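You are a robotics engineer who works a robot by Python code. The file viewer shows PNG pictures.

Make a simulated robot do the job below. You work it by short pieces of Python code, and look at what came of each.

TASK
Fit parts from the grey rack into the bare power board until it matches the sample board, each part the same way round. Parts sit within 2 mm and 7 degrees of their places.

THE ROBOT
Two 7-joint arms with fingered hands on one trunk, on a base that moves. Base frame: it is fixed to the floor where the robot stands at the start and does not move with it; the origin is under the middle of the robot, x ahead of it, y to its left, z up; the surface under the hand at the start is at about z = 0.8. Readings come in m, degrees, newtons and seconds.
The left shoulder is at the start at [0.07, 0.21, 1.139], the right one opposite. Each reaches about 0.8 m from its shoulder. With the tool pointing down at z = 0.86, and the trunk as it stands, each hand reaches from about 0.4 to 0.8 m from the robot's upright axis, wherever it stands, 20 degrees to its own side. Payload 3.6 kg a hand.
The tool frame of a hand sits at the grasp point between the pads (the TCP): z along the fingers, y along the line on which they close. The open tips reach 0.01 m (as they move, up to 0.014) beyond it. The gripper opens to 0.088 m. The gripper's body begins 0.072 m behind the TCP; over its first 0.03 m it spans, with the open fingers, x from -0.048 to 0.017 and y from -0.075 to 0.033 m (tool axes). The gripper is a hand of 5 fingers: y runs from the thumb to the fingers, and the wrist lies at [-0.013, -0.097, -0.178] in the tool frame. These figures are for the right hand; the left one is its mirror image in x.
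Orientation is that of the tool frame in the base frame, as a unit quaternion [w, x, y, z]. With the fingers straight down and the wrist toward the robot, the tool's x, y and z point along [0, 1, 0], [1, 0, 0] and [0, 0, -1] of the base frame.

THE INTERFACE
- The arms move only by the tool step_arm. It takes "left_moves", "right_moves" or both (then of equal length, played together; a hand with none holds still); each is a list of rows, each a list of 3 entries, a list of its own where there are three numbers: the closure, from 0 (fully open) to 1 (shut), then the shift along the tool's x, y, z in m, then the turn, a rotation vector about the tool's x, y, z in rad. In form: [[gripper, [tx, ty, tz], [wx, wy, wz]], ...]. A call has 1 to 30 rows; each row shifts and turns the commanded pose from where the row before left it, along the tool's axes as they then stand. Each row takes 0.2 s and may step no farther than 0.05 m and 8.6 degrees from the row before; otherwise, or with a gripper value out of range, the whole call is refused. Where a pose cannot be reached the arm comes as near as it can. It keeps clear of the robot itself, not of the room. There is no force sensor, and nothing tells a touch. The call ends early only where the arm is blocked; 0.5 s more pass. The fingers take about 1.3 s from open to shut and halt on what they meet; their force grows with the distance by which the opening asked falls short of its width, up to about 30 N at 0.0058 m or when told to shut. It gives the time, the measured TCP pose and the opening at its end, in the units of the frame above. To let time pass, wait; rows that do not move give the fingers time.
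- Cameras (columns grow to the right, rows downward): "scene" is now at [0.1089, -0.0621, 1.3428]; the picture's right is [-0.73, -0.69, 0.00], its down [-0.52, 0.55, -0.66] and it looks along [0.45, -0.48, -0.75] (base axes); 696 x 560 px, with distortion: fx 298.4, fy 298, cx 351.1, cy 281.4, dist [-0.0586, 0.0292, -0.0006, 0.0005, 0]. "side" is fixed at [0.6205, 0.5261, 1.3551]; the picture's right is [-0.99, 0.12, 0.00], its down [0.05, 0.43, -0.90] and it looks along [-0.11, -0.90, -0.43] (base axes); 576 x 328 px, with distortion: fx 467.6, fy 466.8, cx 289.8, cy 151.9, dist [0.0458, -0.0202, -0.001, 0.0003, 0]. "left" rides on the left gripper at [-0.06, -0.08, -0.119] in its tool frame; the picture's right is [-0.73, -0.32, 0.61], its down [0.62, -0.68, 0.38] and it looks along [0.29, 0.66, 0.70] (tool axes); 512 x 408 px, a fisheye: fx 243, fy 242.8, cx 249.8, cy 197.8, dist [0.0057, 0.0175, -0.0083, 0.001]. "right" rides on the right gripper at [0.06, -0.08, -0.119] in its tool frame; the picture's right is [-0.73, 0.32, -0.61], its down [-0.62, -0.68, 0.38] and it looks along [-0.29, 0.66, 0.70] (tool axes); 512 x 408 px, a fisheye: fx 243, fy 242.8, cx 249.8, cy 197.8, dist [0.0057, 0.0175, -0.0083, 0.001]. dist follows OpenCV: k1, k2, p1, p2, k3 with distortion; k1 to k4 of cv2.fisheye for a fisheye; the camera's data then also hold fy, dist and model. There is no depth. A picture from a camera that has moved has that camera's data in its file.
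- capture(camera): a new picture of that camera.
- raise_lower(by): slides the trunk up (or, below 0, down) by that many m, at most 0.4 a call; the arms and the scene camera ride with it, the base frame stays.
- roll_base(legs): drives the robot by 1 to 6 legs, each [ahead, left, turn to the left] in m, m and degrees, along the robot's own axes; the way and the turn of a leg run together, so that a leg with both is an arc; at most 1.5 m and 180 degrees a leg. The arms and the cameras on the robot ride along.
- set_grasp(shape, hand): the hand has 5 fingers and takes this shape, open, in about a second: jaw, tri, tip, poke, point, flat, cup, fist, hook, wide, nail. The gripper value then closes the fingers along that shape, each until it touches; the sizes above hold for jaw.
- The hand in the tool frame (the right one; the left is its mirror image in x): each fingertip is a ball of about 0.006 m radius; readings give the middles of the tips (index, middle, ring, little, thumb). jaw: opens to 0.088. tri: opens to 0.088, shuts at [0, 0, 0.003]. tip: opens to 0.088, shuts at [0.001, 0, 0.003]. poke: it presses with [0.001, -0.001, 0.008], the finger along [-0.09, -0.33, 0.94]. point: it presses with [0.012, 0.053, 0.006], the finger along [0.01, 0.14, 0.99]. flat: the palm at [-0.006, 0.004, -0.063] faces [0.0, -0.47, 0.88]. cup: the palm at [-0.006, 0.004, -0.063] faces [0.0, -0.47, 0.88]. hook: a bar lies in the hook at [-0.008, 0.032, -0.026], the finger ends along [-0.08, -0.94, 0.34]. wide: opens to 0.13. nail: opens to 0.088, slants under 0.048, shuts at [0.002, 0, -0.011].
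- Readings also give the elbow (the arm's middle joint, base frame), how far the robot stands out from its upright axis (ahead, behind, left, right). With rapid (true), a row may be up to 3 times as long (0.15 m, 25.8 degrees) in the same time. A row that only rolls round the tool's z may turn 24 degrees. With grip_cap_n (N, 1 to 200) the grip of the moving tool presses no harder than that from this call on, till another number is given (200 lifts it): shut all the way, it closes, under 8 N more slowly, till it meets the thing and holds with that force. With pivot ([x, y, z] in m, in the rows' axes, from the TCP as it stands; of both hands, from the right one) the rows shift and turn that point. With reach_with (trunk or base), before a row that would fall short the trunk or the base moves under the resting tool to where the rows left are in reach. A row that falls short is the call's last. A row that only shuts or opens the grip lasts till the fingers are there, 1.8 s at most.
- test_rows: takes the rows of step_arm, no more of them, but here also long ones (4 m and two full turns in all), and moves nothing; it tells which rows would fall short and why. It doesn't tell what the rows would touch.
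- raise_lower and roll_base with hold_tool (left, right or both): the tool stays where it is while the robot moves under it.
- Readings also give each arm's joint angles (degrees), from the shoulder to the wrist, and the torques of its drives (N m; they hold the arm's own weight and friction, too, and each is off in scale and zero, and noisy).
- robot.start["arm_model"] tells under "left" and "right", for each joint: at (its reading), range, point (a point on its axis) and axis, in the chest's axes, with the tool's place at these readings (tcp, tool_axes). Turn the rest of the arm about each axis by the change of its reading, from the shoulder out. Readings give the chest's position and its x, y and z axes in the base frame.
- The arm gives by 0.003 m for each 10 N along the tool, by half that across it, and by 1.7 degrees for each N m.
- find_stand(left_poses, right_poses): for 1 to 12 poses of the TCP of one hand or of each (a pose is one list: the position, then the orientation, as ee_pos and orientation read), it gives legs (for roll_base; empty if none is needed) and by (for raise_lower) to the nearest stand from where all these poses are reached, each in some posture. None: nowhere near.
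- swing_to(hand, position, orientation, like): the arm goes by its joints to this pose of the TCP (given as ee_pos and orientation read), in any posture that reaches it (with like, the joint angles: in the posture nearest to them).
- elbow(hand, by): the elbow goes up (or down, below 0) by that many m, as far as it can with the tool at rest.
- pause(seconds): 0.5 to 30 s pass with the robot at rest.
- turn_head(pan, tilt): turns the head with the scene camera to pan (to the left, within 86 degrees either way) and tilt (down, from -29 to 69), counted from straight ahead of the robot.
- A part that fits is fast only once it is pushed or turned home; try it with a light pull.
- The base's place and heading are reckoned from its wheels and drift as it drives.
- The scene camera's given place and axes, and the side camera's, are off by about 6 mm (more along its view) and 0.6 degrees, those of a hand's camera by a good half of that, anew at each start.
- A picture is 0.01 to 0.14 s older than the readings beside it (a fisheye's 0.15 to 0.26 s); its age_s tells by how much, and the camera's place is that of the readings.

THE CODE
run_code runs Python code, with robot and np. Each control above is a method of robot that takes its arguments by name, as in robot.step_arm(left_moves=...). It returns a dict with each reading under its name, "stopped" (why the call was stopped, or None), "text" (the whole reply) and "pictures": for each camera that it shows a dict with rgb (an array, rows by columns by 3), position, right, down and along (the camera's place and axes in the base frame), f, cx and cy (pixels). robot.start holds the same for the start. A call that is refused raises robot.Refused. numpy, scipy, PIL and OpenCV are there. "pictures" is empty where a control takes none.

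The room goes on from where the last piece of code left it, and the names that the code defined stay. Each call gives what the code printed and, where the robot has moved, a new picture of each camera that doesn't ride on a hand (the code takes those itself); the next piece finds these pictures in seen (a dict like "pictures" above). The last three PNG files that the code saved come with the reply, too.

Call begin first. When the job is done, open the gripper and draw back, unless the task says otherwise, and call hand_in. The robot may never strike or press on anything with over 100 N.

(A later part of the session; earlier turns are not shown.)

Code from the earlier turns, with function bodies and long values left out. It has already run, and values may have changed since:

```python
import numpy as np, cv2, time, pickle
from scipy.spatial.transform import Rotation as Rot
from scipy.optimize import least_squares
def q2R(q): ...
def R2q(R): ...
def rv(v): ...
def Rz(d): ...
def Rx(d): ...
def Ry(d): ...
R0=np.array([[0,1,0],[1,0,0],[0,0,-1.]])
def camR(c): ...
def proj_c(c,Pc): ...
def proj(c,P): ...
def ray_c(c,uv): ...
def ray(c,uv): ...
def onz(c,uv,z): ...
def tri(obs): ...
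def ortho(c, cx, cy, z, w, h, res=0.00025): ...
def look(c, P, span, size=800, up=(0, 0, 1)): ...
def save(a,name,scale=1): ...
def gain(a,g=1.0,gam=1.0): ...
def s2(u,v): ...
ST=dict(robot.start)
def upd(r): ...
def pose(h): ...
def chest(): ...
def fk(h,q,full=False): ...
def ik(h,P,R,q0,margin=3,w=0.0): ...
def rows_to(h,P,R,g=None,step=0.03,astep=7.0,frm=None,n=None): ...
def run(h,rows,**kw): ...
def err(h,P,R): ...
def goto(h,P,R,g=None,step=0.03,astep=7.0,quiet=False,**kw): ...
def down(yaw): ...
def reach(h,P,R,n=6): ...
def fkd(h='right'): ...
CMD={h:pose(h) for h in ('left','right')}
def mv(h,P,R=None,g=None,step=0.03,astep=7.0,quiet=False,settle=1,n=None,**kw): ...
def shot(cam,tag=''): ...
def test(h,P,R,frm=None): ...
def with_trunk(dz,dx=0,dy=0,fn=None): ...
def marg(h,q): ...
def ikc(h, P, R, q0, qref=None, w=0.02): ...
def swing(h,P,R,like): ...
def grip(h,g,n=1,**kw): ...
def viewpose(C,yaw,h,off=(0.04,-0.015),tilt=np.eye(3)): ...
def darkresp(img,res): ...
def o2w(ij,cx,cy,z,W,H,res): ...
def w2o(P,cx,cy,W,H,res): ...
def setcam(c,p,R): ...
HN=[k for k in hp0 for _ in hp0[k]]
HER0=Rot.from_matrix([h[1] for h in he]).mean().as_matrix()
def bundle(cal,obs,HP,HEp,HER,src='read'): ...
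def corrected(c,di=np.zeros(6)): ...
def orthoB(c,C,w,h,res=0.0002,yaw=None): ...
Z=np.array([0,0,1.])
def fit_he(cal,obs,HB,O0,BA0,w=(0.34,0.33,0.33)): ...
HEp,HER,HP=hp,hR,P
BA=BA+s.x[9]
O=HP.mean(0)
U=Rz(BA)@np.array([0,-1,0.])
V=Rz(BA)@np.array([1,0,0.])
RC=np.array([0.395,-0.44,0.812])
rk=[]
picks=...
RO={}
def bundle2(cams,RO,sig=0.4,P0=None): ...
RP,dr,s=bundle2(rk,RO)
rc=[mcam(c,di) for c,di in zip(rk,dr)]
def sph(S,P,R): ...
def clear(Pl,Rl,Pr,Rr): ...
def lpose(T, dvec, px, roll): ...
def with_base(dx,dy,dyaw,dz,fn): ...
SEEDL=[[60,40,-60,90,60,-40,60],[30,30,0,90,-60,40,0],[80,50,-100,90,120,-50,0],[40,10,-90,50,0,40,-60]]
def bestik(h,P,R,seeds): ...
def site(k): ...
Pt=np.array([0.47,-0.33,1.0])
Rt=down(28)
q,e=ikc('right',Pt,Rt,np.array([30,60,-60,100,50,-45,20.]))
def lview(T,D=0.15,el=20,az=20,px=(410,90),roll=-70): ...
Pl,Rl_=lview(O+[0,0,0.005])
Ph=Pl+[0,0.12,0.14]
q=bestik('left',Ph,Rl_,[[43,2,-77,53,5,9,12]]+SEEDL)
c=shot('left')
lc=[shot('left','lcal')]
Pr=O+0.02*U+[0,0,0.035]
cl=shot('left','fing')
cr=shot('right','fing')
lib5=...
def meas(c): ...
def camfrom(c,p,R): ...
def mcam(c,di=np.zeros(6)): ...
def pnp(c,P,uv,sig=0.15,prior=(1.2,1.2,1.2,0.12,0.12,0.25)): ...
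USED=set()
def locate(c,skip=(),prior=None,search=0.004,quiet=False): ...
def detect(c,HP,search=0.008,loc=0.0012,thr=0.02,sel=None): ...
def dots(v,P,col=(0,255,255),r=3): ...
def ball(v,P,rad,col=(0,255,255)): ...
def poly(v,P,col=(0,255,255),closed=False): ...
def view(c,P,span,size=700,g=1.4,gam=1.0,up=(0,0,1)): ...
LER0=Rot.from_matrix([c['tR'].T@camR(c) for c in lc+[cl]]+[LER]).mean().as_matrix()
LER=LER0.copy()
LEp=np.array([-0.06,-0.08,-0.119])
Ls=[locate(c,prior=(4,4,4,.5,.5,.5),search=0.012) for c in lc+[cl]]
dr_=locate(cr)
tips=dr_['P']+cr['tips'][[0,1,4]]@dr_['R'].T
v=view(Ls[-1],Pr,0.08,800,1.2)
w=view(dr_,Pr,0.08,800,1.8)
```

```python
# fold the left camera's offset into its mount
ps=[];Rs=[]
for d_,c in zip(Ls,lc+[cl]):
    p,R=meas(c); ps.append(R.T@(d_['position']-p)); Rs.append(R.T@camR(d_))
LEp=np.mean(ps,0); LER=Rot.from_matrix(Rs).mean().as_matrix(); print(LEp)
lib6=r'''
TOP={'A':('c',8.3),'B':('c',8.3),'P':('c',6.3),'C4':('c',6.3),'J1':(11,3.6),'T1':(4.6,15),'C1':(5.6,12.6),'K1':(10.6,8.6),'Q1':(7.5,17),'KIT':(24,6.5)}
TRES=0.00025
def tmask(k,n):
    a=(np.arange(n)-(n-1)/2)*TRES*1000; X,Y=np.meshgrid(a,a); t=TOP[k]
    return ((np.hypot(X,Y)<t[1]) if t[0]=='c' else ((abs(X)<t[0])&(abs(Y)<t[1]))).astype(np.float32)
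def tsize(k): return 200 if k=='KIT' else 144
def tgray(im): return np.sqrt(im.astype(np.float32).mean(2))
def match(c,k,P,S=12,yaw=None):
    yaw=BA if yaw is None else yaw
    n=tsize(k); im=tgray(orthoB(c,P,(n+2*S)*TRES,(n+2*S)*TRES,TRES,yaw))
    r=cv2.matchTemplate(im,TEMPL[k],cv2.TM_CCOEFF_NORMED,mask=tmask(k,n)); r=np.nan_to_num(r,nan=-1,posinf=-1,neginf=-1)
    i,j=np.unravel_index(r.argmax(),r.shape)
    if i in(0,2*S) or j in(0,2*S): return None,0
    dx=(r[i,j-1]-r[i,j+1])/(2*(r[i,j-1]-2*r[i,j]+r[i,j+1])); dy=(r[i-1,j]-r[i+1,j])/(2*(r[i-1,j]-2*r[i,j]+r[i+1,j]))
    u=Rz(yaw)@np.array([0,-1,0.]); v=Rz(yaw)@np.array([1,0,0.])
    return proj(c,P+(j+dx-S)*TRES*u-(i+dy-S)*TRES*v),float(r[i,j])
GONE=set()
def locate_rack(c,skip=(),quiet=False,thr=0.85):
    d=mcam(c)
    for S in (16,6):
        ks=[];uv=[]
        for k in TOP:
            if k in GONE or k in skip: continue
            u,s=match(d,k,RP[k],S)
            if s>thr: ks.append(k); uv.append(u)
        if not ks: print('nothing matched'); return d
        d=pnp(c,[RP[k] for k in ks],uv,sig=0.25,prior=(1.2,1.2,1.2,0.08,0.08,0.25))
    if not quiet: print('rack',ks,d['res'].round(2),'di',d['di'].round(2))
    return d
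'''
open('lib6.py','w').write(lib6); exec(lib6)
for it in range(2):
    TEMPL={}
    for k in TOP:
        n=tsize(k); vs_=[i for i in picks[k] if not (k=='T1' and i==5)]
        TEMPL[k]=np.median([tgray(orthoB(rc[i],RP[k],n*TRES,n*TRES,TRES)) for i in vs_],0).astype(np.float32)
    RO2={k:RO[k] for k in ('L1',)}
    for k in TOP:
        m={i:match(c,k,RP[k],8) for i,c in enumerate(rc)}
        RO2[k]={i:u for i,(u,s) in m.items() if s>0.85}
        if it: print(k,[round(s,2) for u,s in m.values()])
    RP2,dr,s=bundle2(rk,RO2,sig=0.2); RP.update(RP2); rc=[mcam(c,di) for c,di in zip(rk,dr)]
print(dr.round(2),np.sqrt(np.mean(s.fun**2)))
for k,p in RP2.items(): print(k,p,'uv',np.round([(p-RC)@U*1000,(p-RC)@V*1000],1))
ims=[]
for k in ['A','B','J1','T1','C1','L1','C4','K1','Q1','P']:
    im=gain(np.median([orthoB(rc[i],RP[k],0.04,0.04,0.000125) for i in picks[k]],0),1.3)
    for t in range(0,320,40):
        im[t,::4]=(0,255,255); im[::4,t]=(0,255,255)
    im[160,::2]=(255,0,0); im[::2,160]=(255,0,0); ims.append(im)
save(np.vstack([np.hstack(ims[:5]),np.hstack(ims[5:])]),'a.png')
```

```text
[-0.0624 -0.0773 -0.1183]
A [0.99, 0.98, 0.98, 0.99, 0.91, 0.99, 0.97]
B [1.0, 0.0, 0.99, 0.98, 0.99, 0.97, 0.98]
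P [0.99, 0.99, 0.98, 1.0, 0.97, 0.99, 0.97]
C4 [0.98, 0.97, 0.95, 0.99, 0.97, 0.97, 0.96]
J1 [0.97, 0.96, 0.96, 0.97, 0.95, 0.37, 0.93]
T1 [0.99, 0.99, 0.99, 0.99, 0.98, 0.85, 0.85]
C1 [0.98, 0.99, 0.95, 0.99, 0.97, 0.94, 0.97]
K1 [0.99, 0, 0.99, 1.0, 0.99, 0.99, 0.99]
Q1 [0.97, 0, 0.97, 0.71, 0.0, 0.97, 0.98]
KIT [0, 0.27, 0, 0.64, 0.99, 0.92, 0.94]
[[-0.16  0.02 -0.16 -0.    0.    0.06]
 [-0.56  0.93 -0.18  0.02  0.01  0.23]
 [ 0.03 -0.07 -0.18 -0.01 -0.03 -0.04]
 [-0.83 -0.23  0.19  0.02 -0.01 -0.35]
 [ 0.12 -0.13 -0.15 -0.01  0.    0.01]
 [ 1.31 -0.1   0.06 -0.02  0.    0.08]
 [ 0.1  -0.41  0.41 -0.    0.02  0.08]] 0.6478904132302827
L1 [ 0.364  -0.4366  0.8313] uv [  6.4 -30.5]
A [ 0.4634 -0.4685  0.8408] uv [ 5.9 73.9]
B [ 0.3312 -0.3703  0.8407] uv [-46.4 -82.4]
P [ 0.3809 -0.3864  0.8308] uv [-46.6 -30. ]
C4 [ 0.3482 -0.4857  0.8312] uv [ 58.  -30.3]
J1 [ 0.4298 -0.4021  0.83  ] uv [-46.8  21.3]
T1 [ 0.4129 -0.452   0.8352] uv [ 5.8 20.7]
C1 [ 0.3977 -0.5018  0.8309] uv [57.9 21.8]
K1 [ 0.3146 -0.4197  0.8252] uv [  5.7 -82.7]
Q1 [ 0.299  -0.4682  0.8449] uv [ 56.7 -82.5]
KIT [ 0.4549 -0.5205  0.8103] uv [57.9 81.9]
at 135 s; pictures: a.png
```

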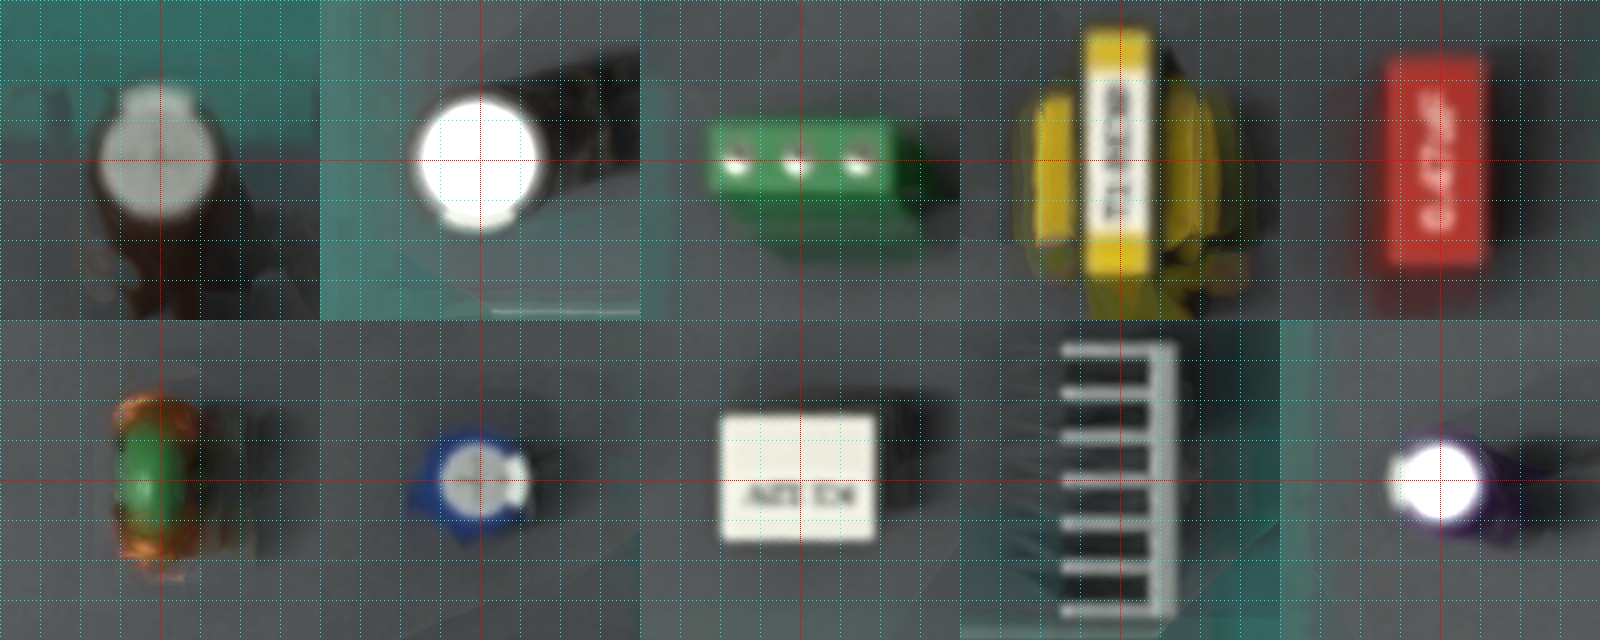

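```python
ZR=0.8103
RU={'A':(5.6,73.8),'B':(-46.5,-82.4),'C4':(57.6,-30.3),'J1':(-46.6,21.7),'T1':(5.6,21.7),'C1':(57.6,21.7),'L1':(5.6,-30.3),'K1':(5.6,-82.4),'Q1':(56.6,-82.5)}
def rackpos(k,z=0.0):
    p=RC+U*RU[k][0]*1e-3+V*RU[k][1]*1e-3; p[2]=ZR+z; return p
def bf(d): return np.round([d@U*1000,d@V*1000,d[2]*1000],2)
def rotB(R):
    w=np.degrees(Rot.from_matrix(R).as_rotvec()); return np.round([w@U,w@V,w[2]],2)
def correct(d,P,R,zfix=True,**kw):
    dp=P-d['P']; dR=R@d['R'].T
    if not zfix: dp[2]=0
    print('  correct by',bf(dp),rotB(dR))
    return mv('right',CMD['right'][0]+dp,dR@CMD['right'][1],settle=2,quiet=True,**kw)
def g_for(gap): return float(np.interp(-gap,[-0.0863,-0.0522,-0.0384,-0.0242,-0.0156,-0.0096],[0,0.4,0.55,0.7,0.8,0.9]))
k='T1'; Rg=down(BA+90); Pg=rackpos(k,0.0125+0.004)
mv('right',CMD['right'][0]+[0,-0.03,0.04])
print(test('right',Pg+[0,0,0.06],Rg)[:100])
mv('right',Pg+[0,0,0.06],Rg,g=g_for(0.035))
mv('right',Pg+[0,0,0.028],Rg,settle=2)
c=shot('right',k); d=locate_rack(c); correct(d,Pg+[0,0,0.022],Rg)
c=shot('right',k); d=locate_rack(c); print(bf(d['P']-Pg))
w=view(d,Pg,0.09,900,1.8); ball(w,Pg+c['tips'][[0,1,4]]@Rg.T+[0,0,-0.001],0.006); save(w['rgb'],'a.png')
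```

```text
right cmd [ 0.4402 -0.2488  0.9065] read-cmd mm [ 0.9 -1.5  0.4] deg [0.09 0.07 0.13] gap 0.0214 q [ 22  57 -53 122  14 -77  78]
every row is in reach
right fingertips at the last pose, as now bent (base frame): [[0.412, -0.434, 
right cmd [ 0.4139 -0.4521  0.8868] read-cmd mm [ 1.  -0.  -0.3] deg [ 0.21 -0.15 -0.08] gap 0.0344 q [ 30  74 -56  72 125 -60 -97]
right cmd [ 0.4139 -0.4521  0.8548] read-cmd mm [ 0.4 -0.4  1. ] deg [ 0.21 -0.15 -0.08] gap 0.0344 q [  31   70  -59   66  127  -59 -102]
rack ['B', 'P', 'C4', 'K1', 'Q1'] [0.08 0.08 0.18 0.05 0.18] di [ 0.45 -1.12  0.24  0.    0.   -0.06]
  correct by [-1.52 -1.35 -6.92] [-0.02 -0.17  0.16]
rack ['B', 'P', 'C4', 'K1', 'Q1', 'KIT'] [0.07 0.11 0.22 0.11 0.12 0.12] di [-0.11 -0.85 -0.2   0.02  0.02  0.01]
[-0.4   0.07 20.96]
at 141 s; pictures: scene, side, a.png
```

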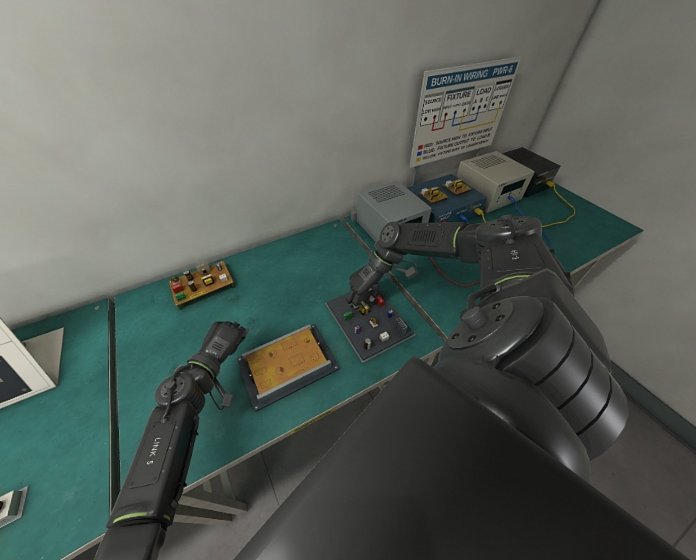

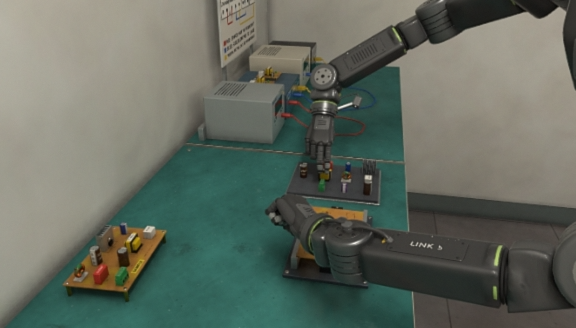

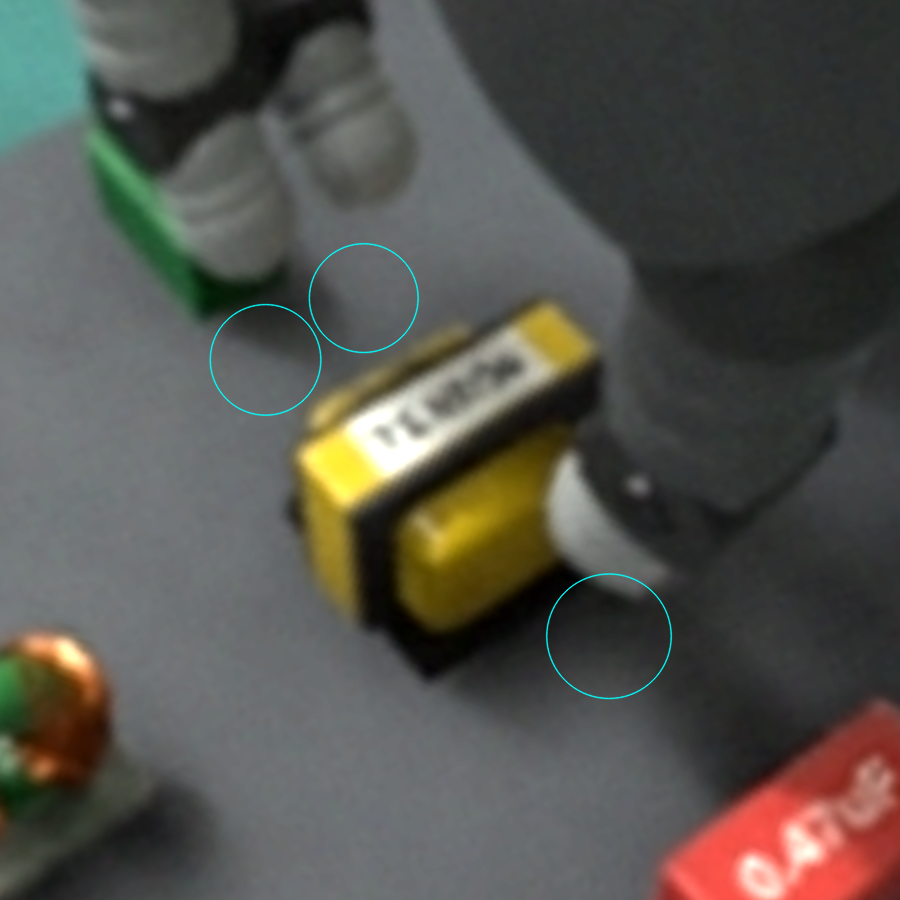

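```python
correct(d,Pg,Rg,step=0.008)
c=shot('right',k); d=locate_rack(c); print(bf(d['P']-Pg),rotB(d['R']@Rg.T))
if np.abs(d['P']-Pg).max()>0.0006:
    correct(d,Pg,Rg); c=shot('right',k); d=locate_rack(c); print(bf(d['P']-Pg))
w1=view(d,Pg,0.07,700,1.8)
def status(h='right'): print('gap',ST[h+'_finger_gap'],'tips',(np.array(ST[h+'_fingertips'])[[0,1,4]]*1000).round(1).tolist())
status()
grip('right',1.0,1,grip_cap_n=14); grip('right',1.0,2); status()
c=shot('right',k); d2=locate_rack(c); print(bf(d2['P']-Pg),rotB(d2['R']@Rg.T))
w2=view(d2,Pg,0.07,700,1.8)
save(np.hstack([w1['rgb'],w2['rgb']]),'a.png')
```

```text
correct by [  0.4   -0.07 -20.96] [ 0.21  0.21 -0.25]
rack ['B', 'P', 'C4', 'K1', 'Q1', 'KIT'] [0.03 0.1  0.29 0.13 0.14 0.11] di [ 0.28 -0.04  0.64  0.02  0.02 -0.02]
[-1.16 -0.53  1.71] [ 0.23  0.05 -0.18]
  correct by [ 1.16  0.53 -1.71] [-0.23 -0.05  0.18]
rack ['B', 'P', 'C4', 'K1', 'Q1', 'KIT'] [0.07 0.08 0.2  0.14 0.28 0.06] di [ 0.34 -0.13 -0.33 -0.02 -0.   -0.09]
[ 0.15  0.17 -1.63]
gap 0.0344 tips [[6.6, 24.2, 4.3], [-6.4, 24.2, 3.4], [-0.6, -24.4, 2.5]]
gap 0.0159 tips [[7.2, 14.0, 3.8], [-8.2, 14.2, 2.7], [-0.1, -15.6, 2.3]]
rack ['B', 'P', 'C4', 'K1', 'Q1', 'KIT'] [0.09 0.09 0.42 0.13 0.13 0.15] di [ 0.68 -0.52 -0.31  0.03  0.02  0.05]
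[ 0.02  0.73 -1.74] [-0.19  0.24  0.25]
at 146 s; pictures: scene, side, a.png
```

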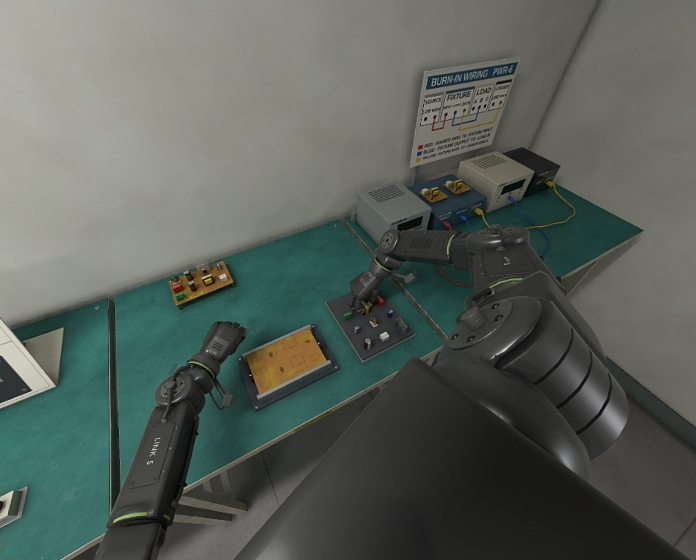

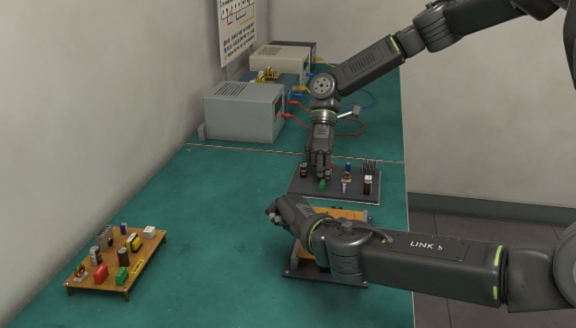

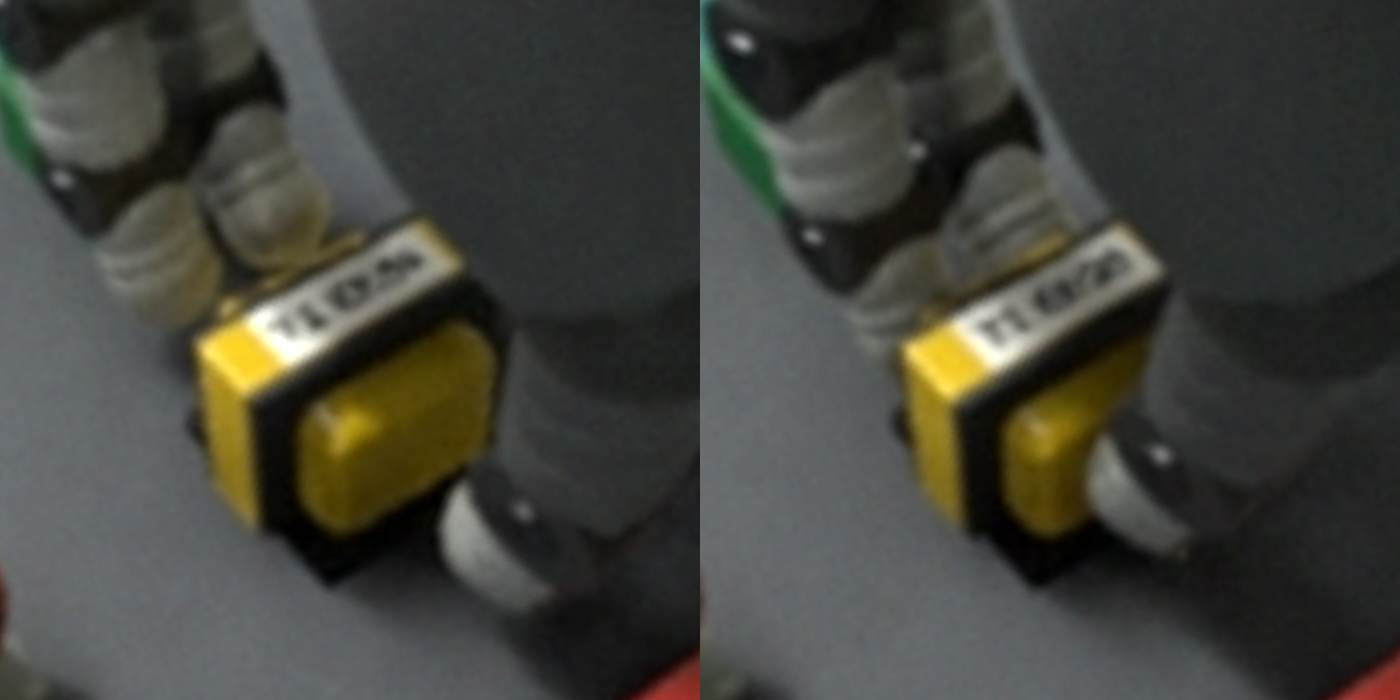

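```python
GR=dict(T1=d2)
mv('right',CMD['right'][0]+[0,0,0.012],step=0.003,settle=2); status()
c=shot('right',k); d3=locate_rack(c); print(bf(d3['P']-Pg))
mv('right',CMD['right'][0]+[0,0,0.03],step=0.008,settle=2); status()
c=shot('right',k); d4=locate_rack(c); print(bf(d4['P']-Pg))
def toolview(c,span=0.07,size=700,g=1.8,at=(0,0,0.003)):
    d=camfrom(c,np.zeros(3),R0); return view(d,R0@np.array(at),span,size,g)
save(np.hstack([toolview(x,size=520)['rgb'] for x in (d2,d3,d4)]),'a.png')
cl=shot('left',k); v=view(mcam(cl),Pg+[0,0,0.02],0.15,900,1.3)
save(np.hstack([v['rgb'],view(d4,rackpos(k),0.08,900,2.0)['rgb']]),'b.png')
```

```text
right cmd [ 0.413  -0.4518  0.8372] read-cmd mm [ 0.9 -0.3  0.7] deg [0.35 0.02 0.19] gap 0.0158 q [  30   67  -59   63  126  -60 -104]
gap 0.0158 tips [[7.2, 14.0, 3.8], [-8.2, 14.2, 2.7], [-0.1, -15.6, 2.3]]
rack ['B', 'P', 'C4', 'K1', 'Q1', 'KIT'] [0.06 0.09 0.28 0.1  0.17 0.12] di [-0.17 -0.35 -1.06  0.02  0.01  0.06]
[0.2  0.39 9.86]
right cmd [ 0.413  -0.4518  0.8672] read-cmd mm [-0.2  0.2 -0.9] deg [0.35 0.02 0.19] gap 0.0157 q [  30   71  -58   68  126  -60 -100]
gap 0.0157 tips [[7.2, 14.0, 3.8], [-8.2, 14.2, 2.7], [-0.9, -16.2, 2.2]]
rack ['B', 'P', 'C4', 'K1', 'Q1'] [0.2  0.07 0.12 0.07 0.26] di [ 0.16 -1.2  -1.79 -0.02 -0.01  0.07]
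[ 1.16  0.11 38.25]
at 148 s; pictures: scene, side, a.png, b.png
```

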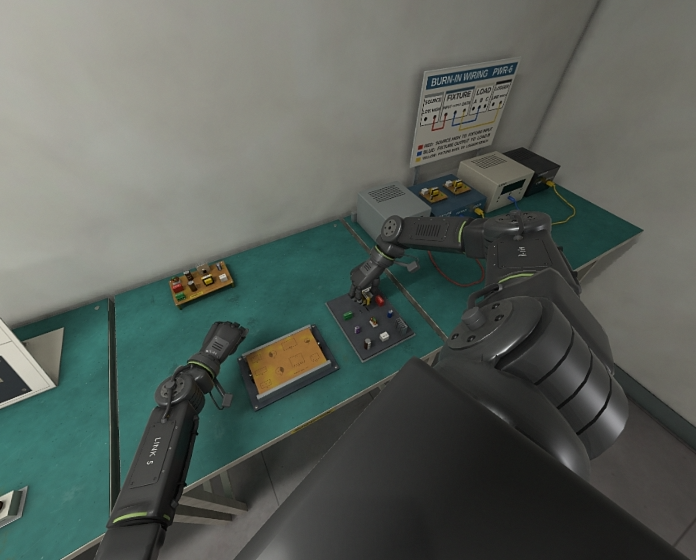

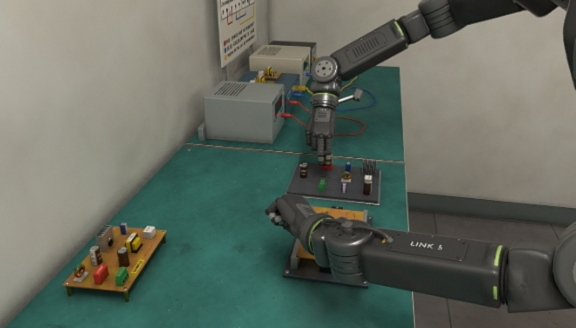

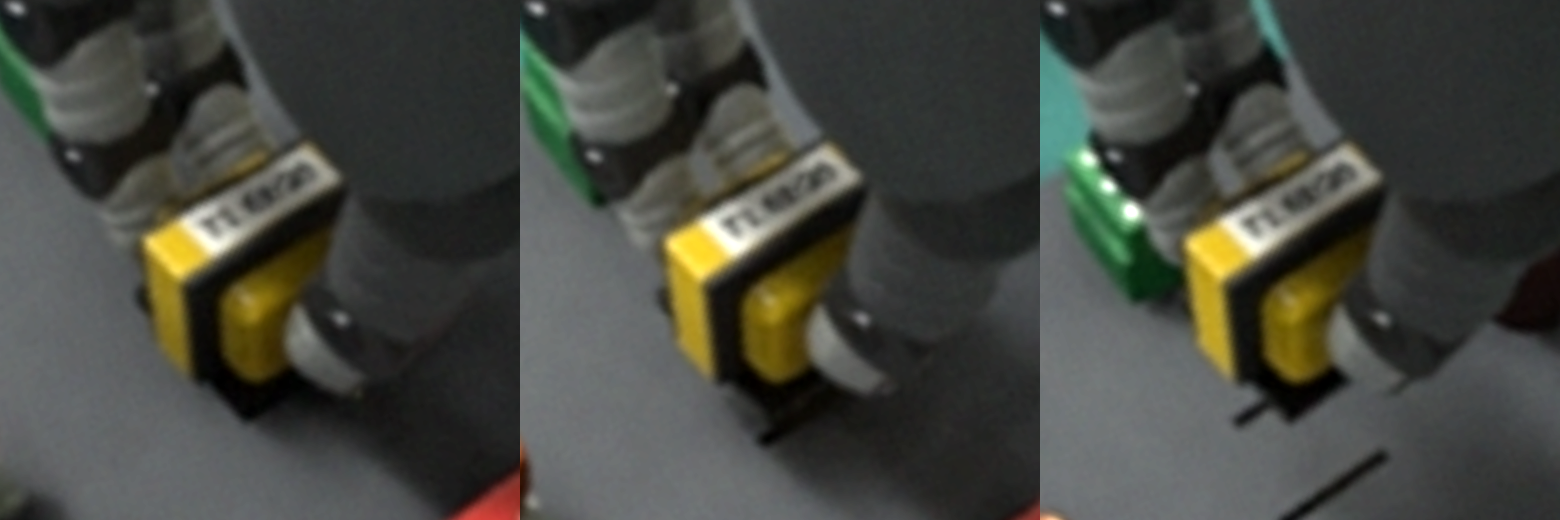

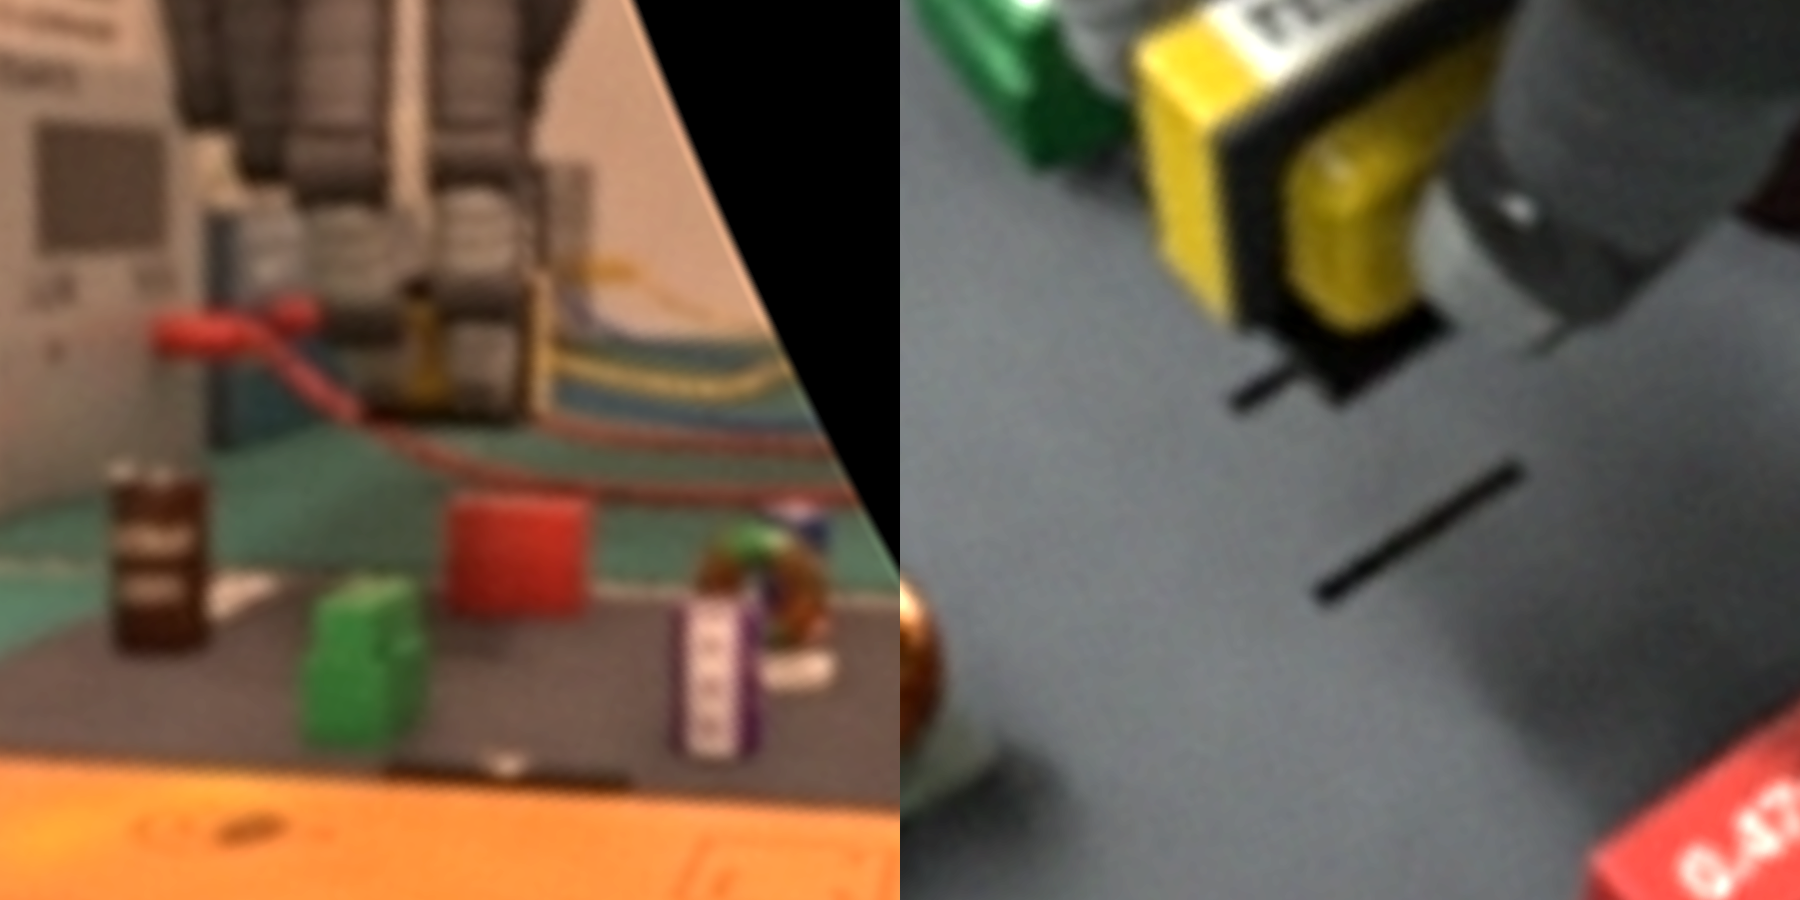

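```python
GONE.add('T1')
RB=np.stack([U,V,Z],1)
ROT={'T1':90,'C1':90,'L1':90,'C4':90,'Q1':90,'K1':180,'J1':180}
def inhand(k,d,rot): return d['R'].T@(rackpos(k)-d['P']), d['R'].T@Rz(rot)@RB
PH=inhand('T1',d2,90); print(PH)
def toolfor(S,PH,h=0.0,Rp=None):
    Rp=RB if Rp is None else Rp
    R=Rp@PH[1].T; return S+[0,0,h]-R@PH[0],R
S=site('T1')
def lsearch(T,Pr,Rr,Ds=(0.12,0.14),els=(14,),azs=(10,20),pxs=((420,150),(400,110),(430,200),(380,130)),rolls=range(-100,-30,10),zm=0.848,top=8,cm=0.02):
    out=[]
    for D in Ds:
      for el in els:
        for az in azs:
          for px in pxs:
            for roll in rolls:
                P,R=lview(T,D,el,az,px,roll); cl_,zmin=clear(P,R,Pr,Rr)
                if cl_<cm or zmin<zm: continue
                q,e=ikc('left',P,R,np.array(ST['left_joint angles']))
                if e<1: out.append((D,el,az,px,roll,round(cl_,3),round(zmin,3),q.round(0),int(marg('left',q).min())))
    return sorted(out,key=lambda o:(o[0],-o[8]))
Pt,Rt=toolfor(S,PH,0.012)
for o in lsearch(S+[0,0,0.008],Pt,Rt)[:14]: print(o)
mv('right',CMD['right'][0]+[0,0,0.025])
Pt,Rt=toolfor(S,PH,0.07)
print(test('right',Pt,Rt)[:100])
mv('right',Pt,Rt,step=0.02,astep=6); status()
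```

```text
(array([ 0.0007, -0.    ,  0.0148]), array([[-1.    , -0.0044,  0.0033],
       [-0.0044,  1.    ,  0.0042],
       [-0.0033,  0.0042, -1.    ]]))
(0.14, 14, 20, (400, 110), -70, np.float64(0.023), np.float64(0.851), array([ 40.,  -0., -73.,  47.,  -1.,  24.,  15.]), 22)
(0.14, 14, 20, (420, 150), -80, np.float64(0.023), np.float64(0.85), array([ 42.,  -4., -78.,  37.,   8.,  38.,  20.]), 19)
(0.14, 14, 10, (400, 110), -70, np.float64(0.022), np.float64(0.851), array([ 48., -12., -82.,  20.,  -1.,  45.,  23.]), 10)
right cmd [ 0.413  -0.4518  0.8922] read-cmd mm [-0.7 -1.2 -1. ] deg [0.35 0.02 0.19] gap 0.0155 q [ 31  74 -57  73 126 -61 -97]
every row is in reach
right fingertips at the last pose, as now bent (base frame): [[0.441, -0.213, 
right cmd [ 0.4257 -0.2171  0.9163] read-cmd mm [ 0.2 -0.7 -0.7] deg [ 0.35  0.05 -0.12] gap 0.0001 q [ 41  58 -76 126  15 -81  92]
gap 0.0001 tips [[6.4, -1.6, 3.1], [-8.3, -7.7, -1.1], [-0.1, 7.3, -2.0]]
at 153 s; pictures: scene, side
```

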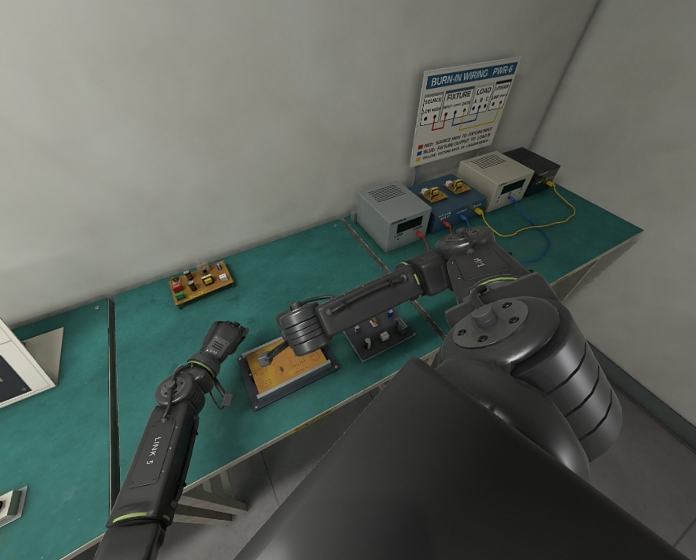

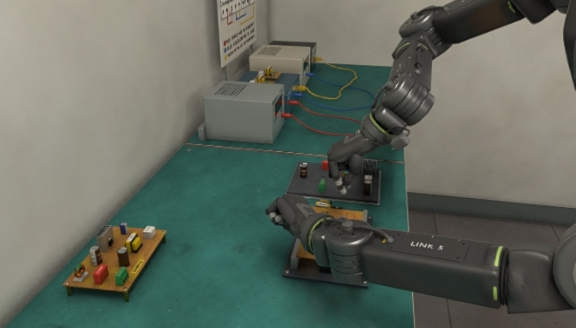

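```python
grip('right',0.6,2)
cl=shot('left','drop'); cr=shot('right','drop')
save(cr['rgb'],'a.png',2)
v=view(mcam(cl),O+0.1*U,0.2,(1200,700),1.3); save(v['rgb'],'b.png')
save(seen['side']['rgb'][140:260,260:420],'c.png',6)
```

```text
at 155 s; pictures: scene, side, a.png, b.png, c.png
```

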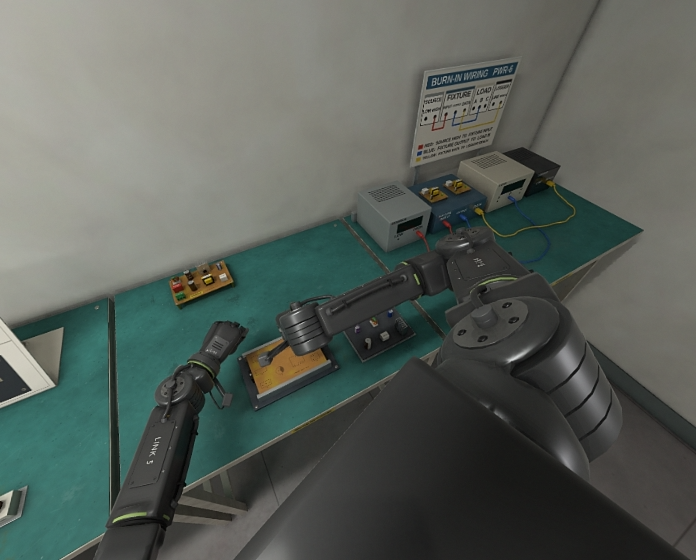

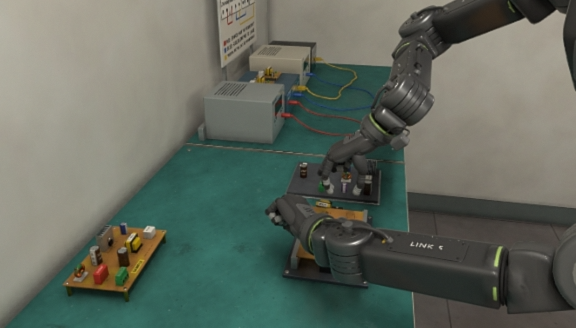

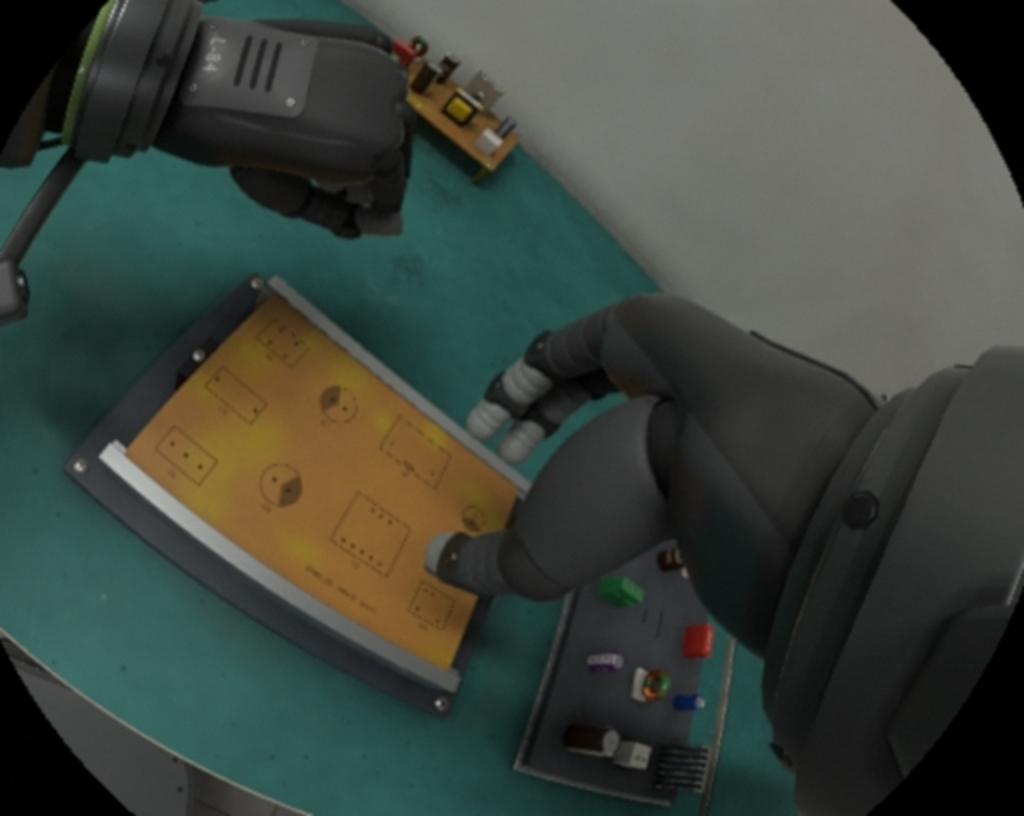

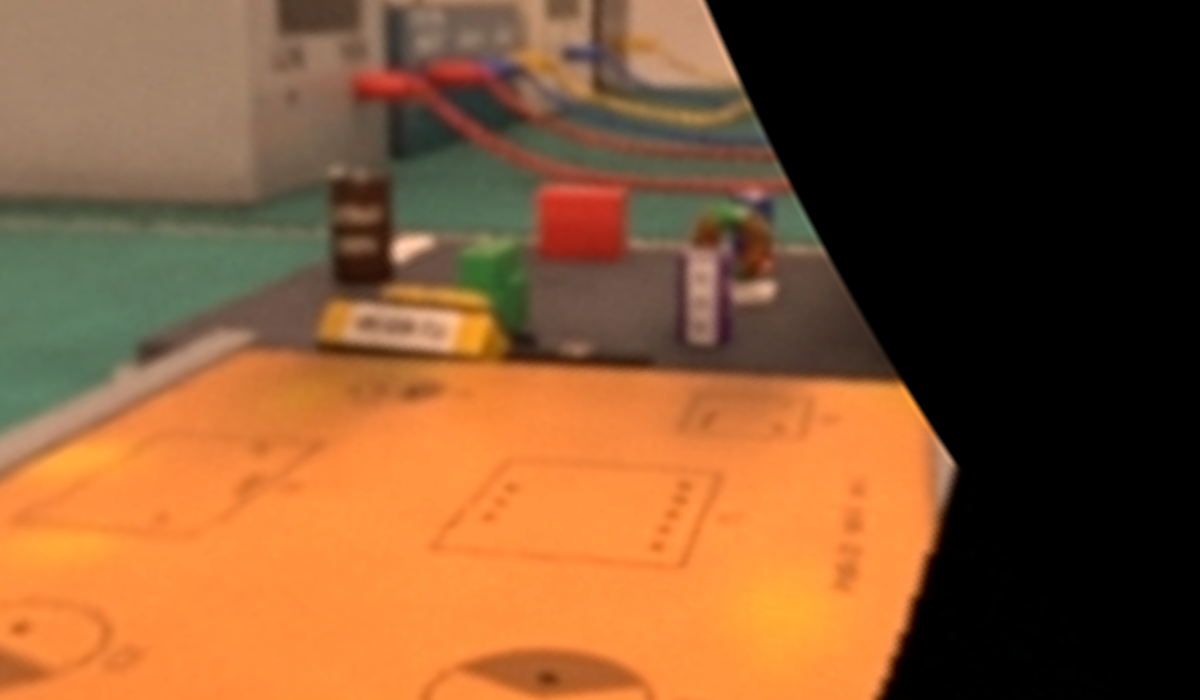

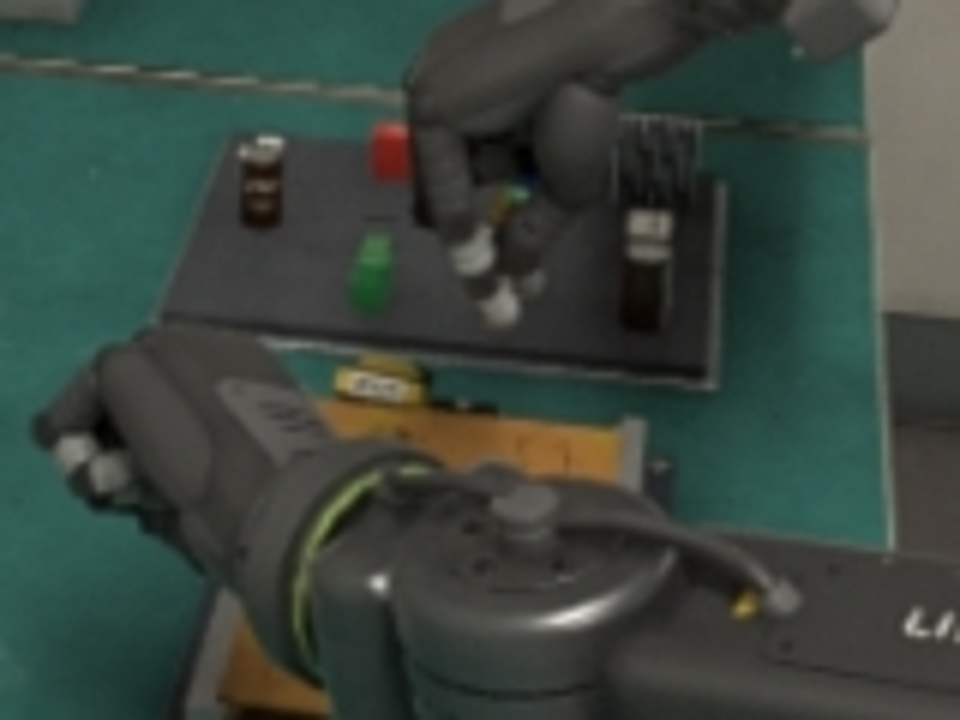

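```python
TP=O+0.10*U+0.03*V; TP[2]=0.822
tv=[]
for yaw,h,off in [(-18,0.88,(0.035,-0.01)),(20,0.87,(0.04,-0.02)),(72,0.87,(0.04,-0.02)),(110,0.875,(0.03,0.0))]:
    P,R=viewpose(TP,yaw,h,off)
    t=test('right',P,R)
    if not t.startswith('every row'): print('skip',yaw,t[:200]); continue
    print(clear(*CMD['left'],P,R))
    mv('right',P,R,settle=2); tv.append(locate(shot('right','drop')))
save(np.vstack([np.hstack([view(d,TP,0.075,700,1.8)['rgb'] for d in tv[i:i+2]]) for i in (0,2)]),'a.png')
```

```text
(np.float64(0.14263325535479715), np.float64(0.8668111938083877))
right cmd [ 0.4425 -0.3405  0.88  ] read-cmd mm [ 0.2  0.5 -0.2] deg [ 0.3   0.36 -0.14] gap 0.0345 q [ 38  72 -76 114  18 -56  87]
right n 25 med res 0.08 di [-0.71  3.72  0.59  0.15 -0.    0.09]
(np.float64(0.12141871415294275), np.float64(0.8668111938083877))
right cmd [ 0.4763 -0.3349  0.87  ] read-cmd mm [ 1.  -0.1  0.9] deg [ 0.09 -0.07 -0.05] gap 0.0345 q [ 50  71 -87  99  49 -24  30]
right n 32 med res 0.11 di [ 0.48 -0.75 -0.12  0.08 -0.03 -0.11]
(np.float64(0.07435575377505249), np.float64(0.8668111938083877))
right cmd [ 0.488  -0.2975  0.87  ] read-cmd mm [ 1.8 -1.5  0.6] deg [ 0.38  0.17 -0.3 ] gap 0.0345 q [ 57  60 -88  79 120 -44 -76]
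right n 29 med res 0.14 di [-0.29 -1.38 -0.07 -0.01  0.12 -0.68]
(np.float64(0.07066484724341299), np.float64(0.8668111938083877))
right cmd [ 0.472  -0.2939  0.875 ] read-cmd mm [ 0.1 -1.5  1.1] deg [ 0.41  0.31 -0.42] gap 0.0345 q [  61   51  -87   67  120  -71 -108]
right n 20 med res 0.15 di [ 1.56 -0.75 -0.03  0.09 -0.05 -0.82]
at 162 s; pictures: scene, side, a.png
```

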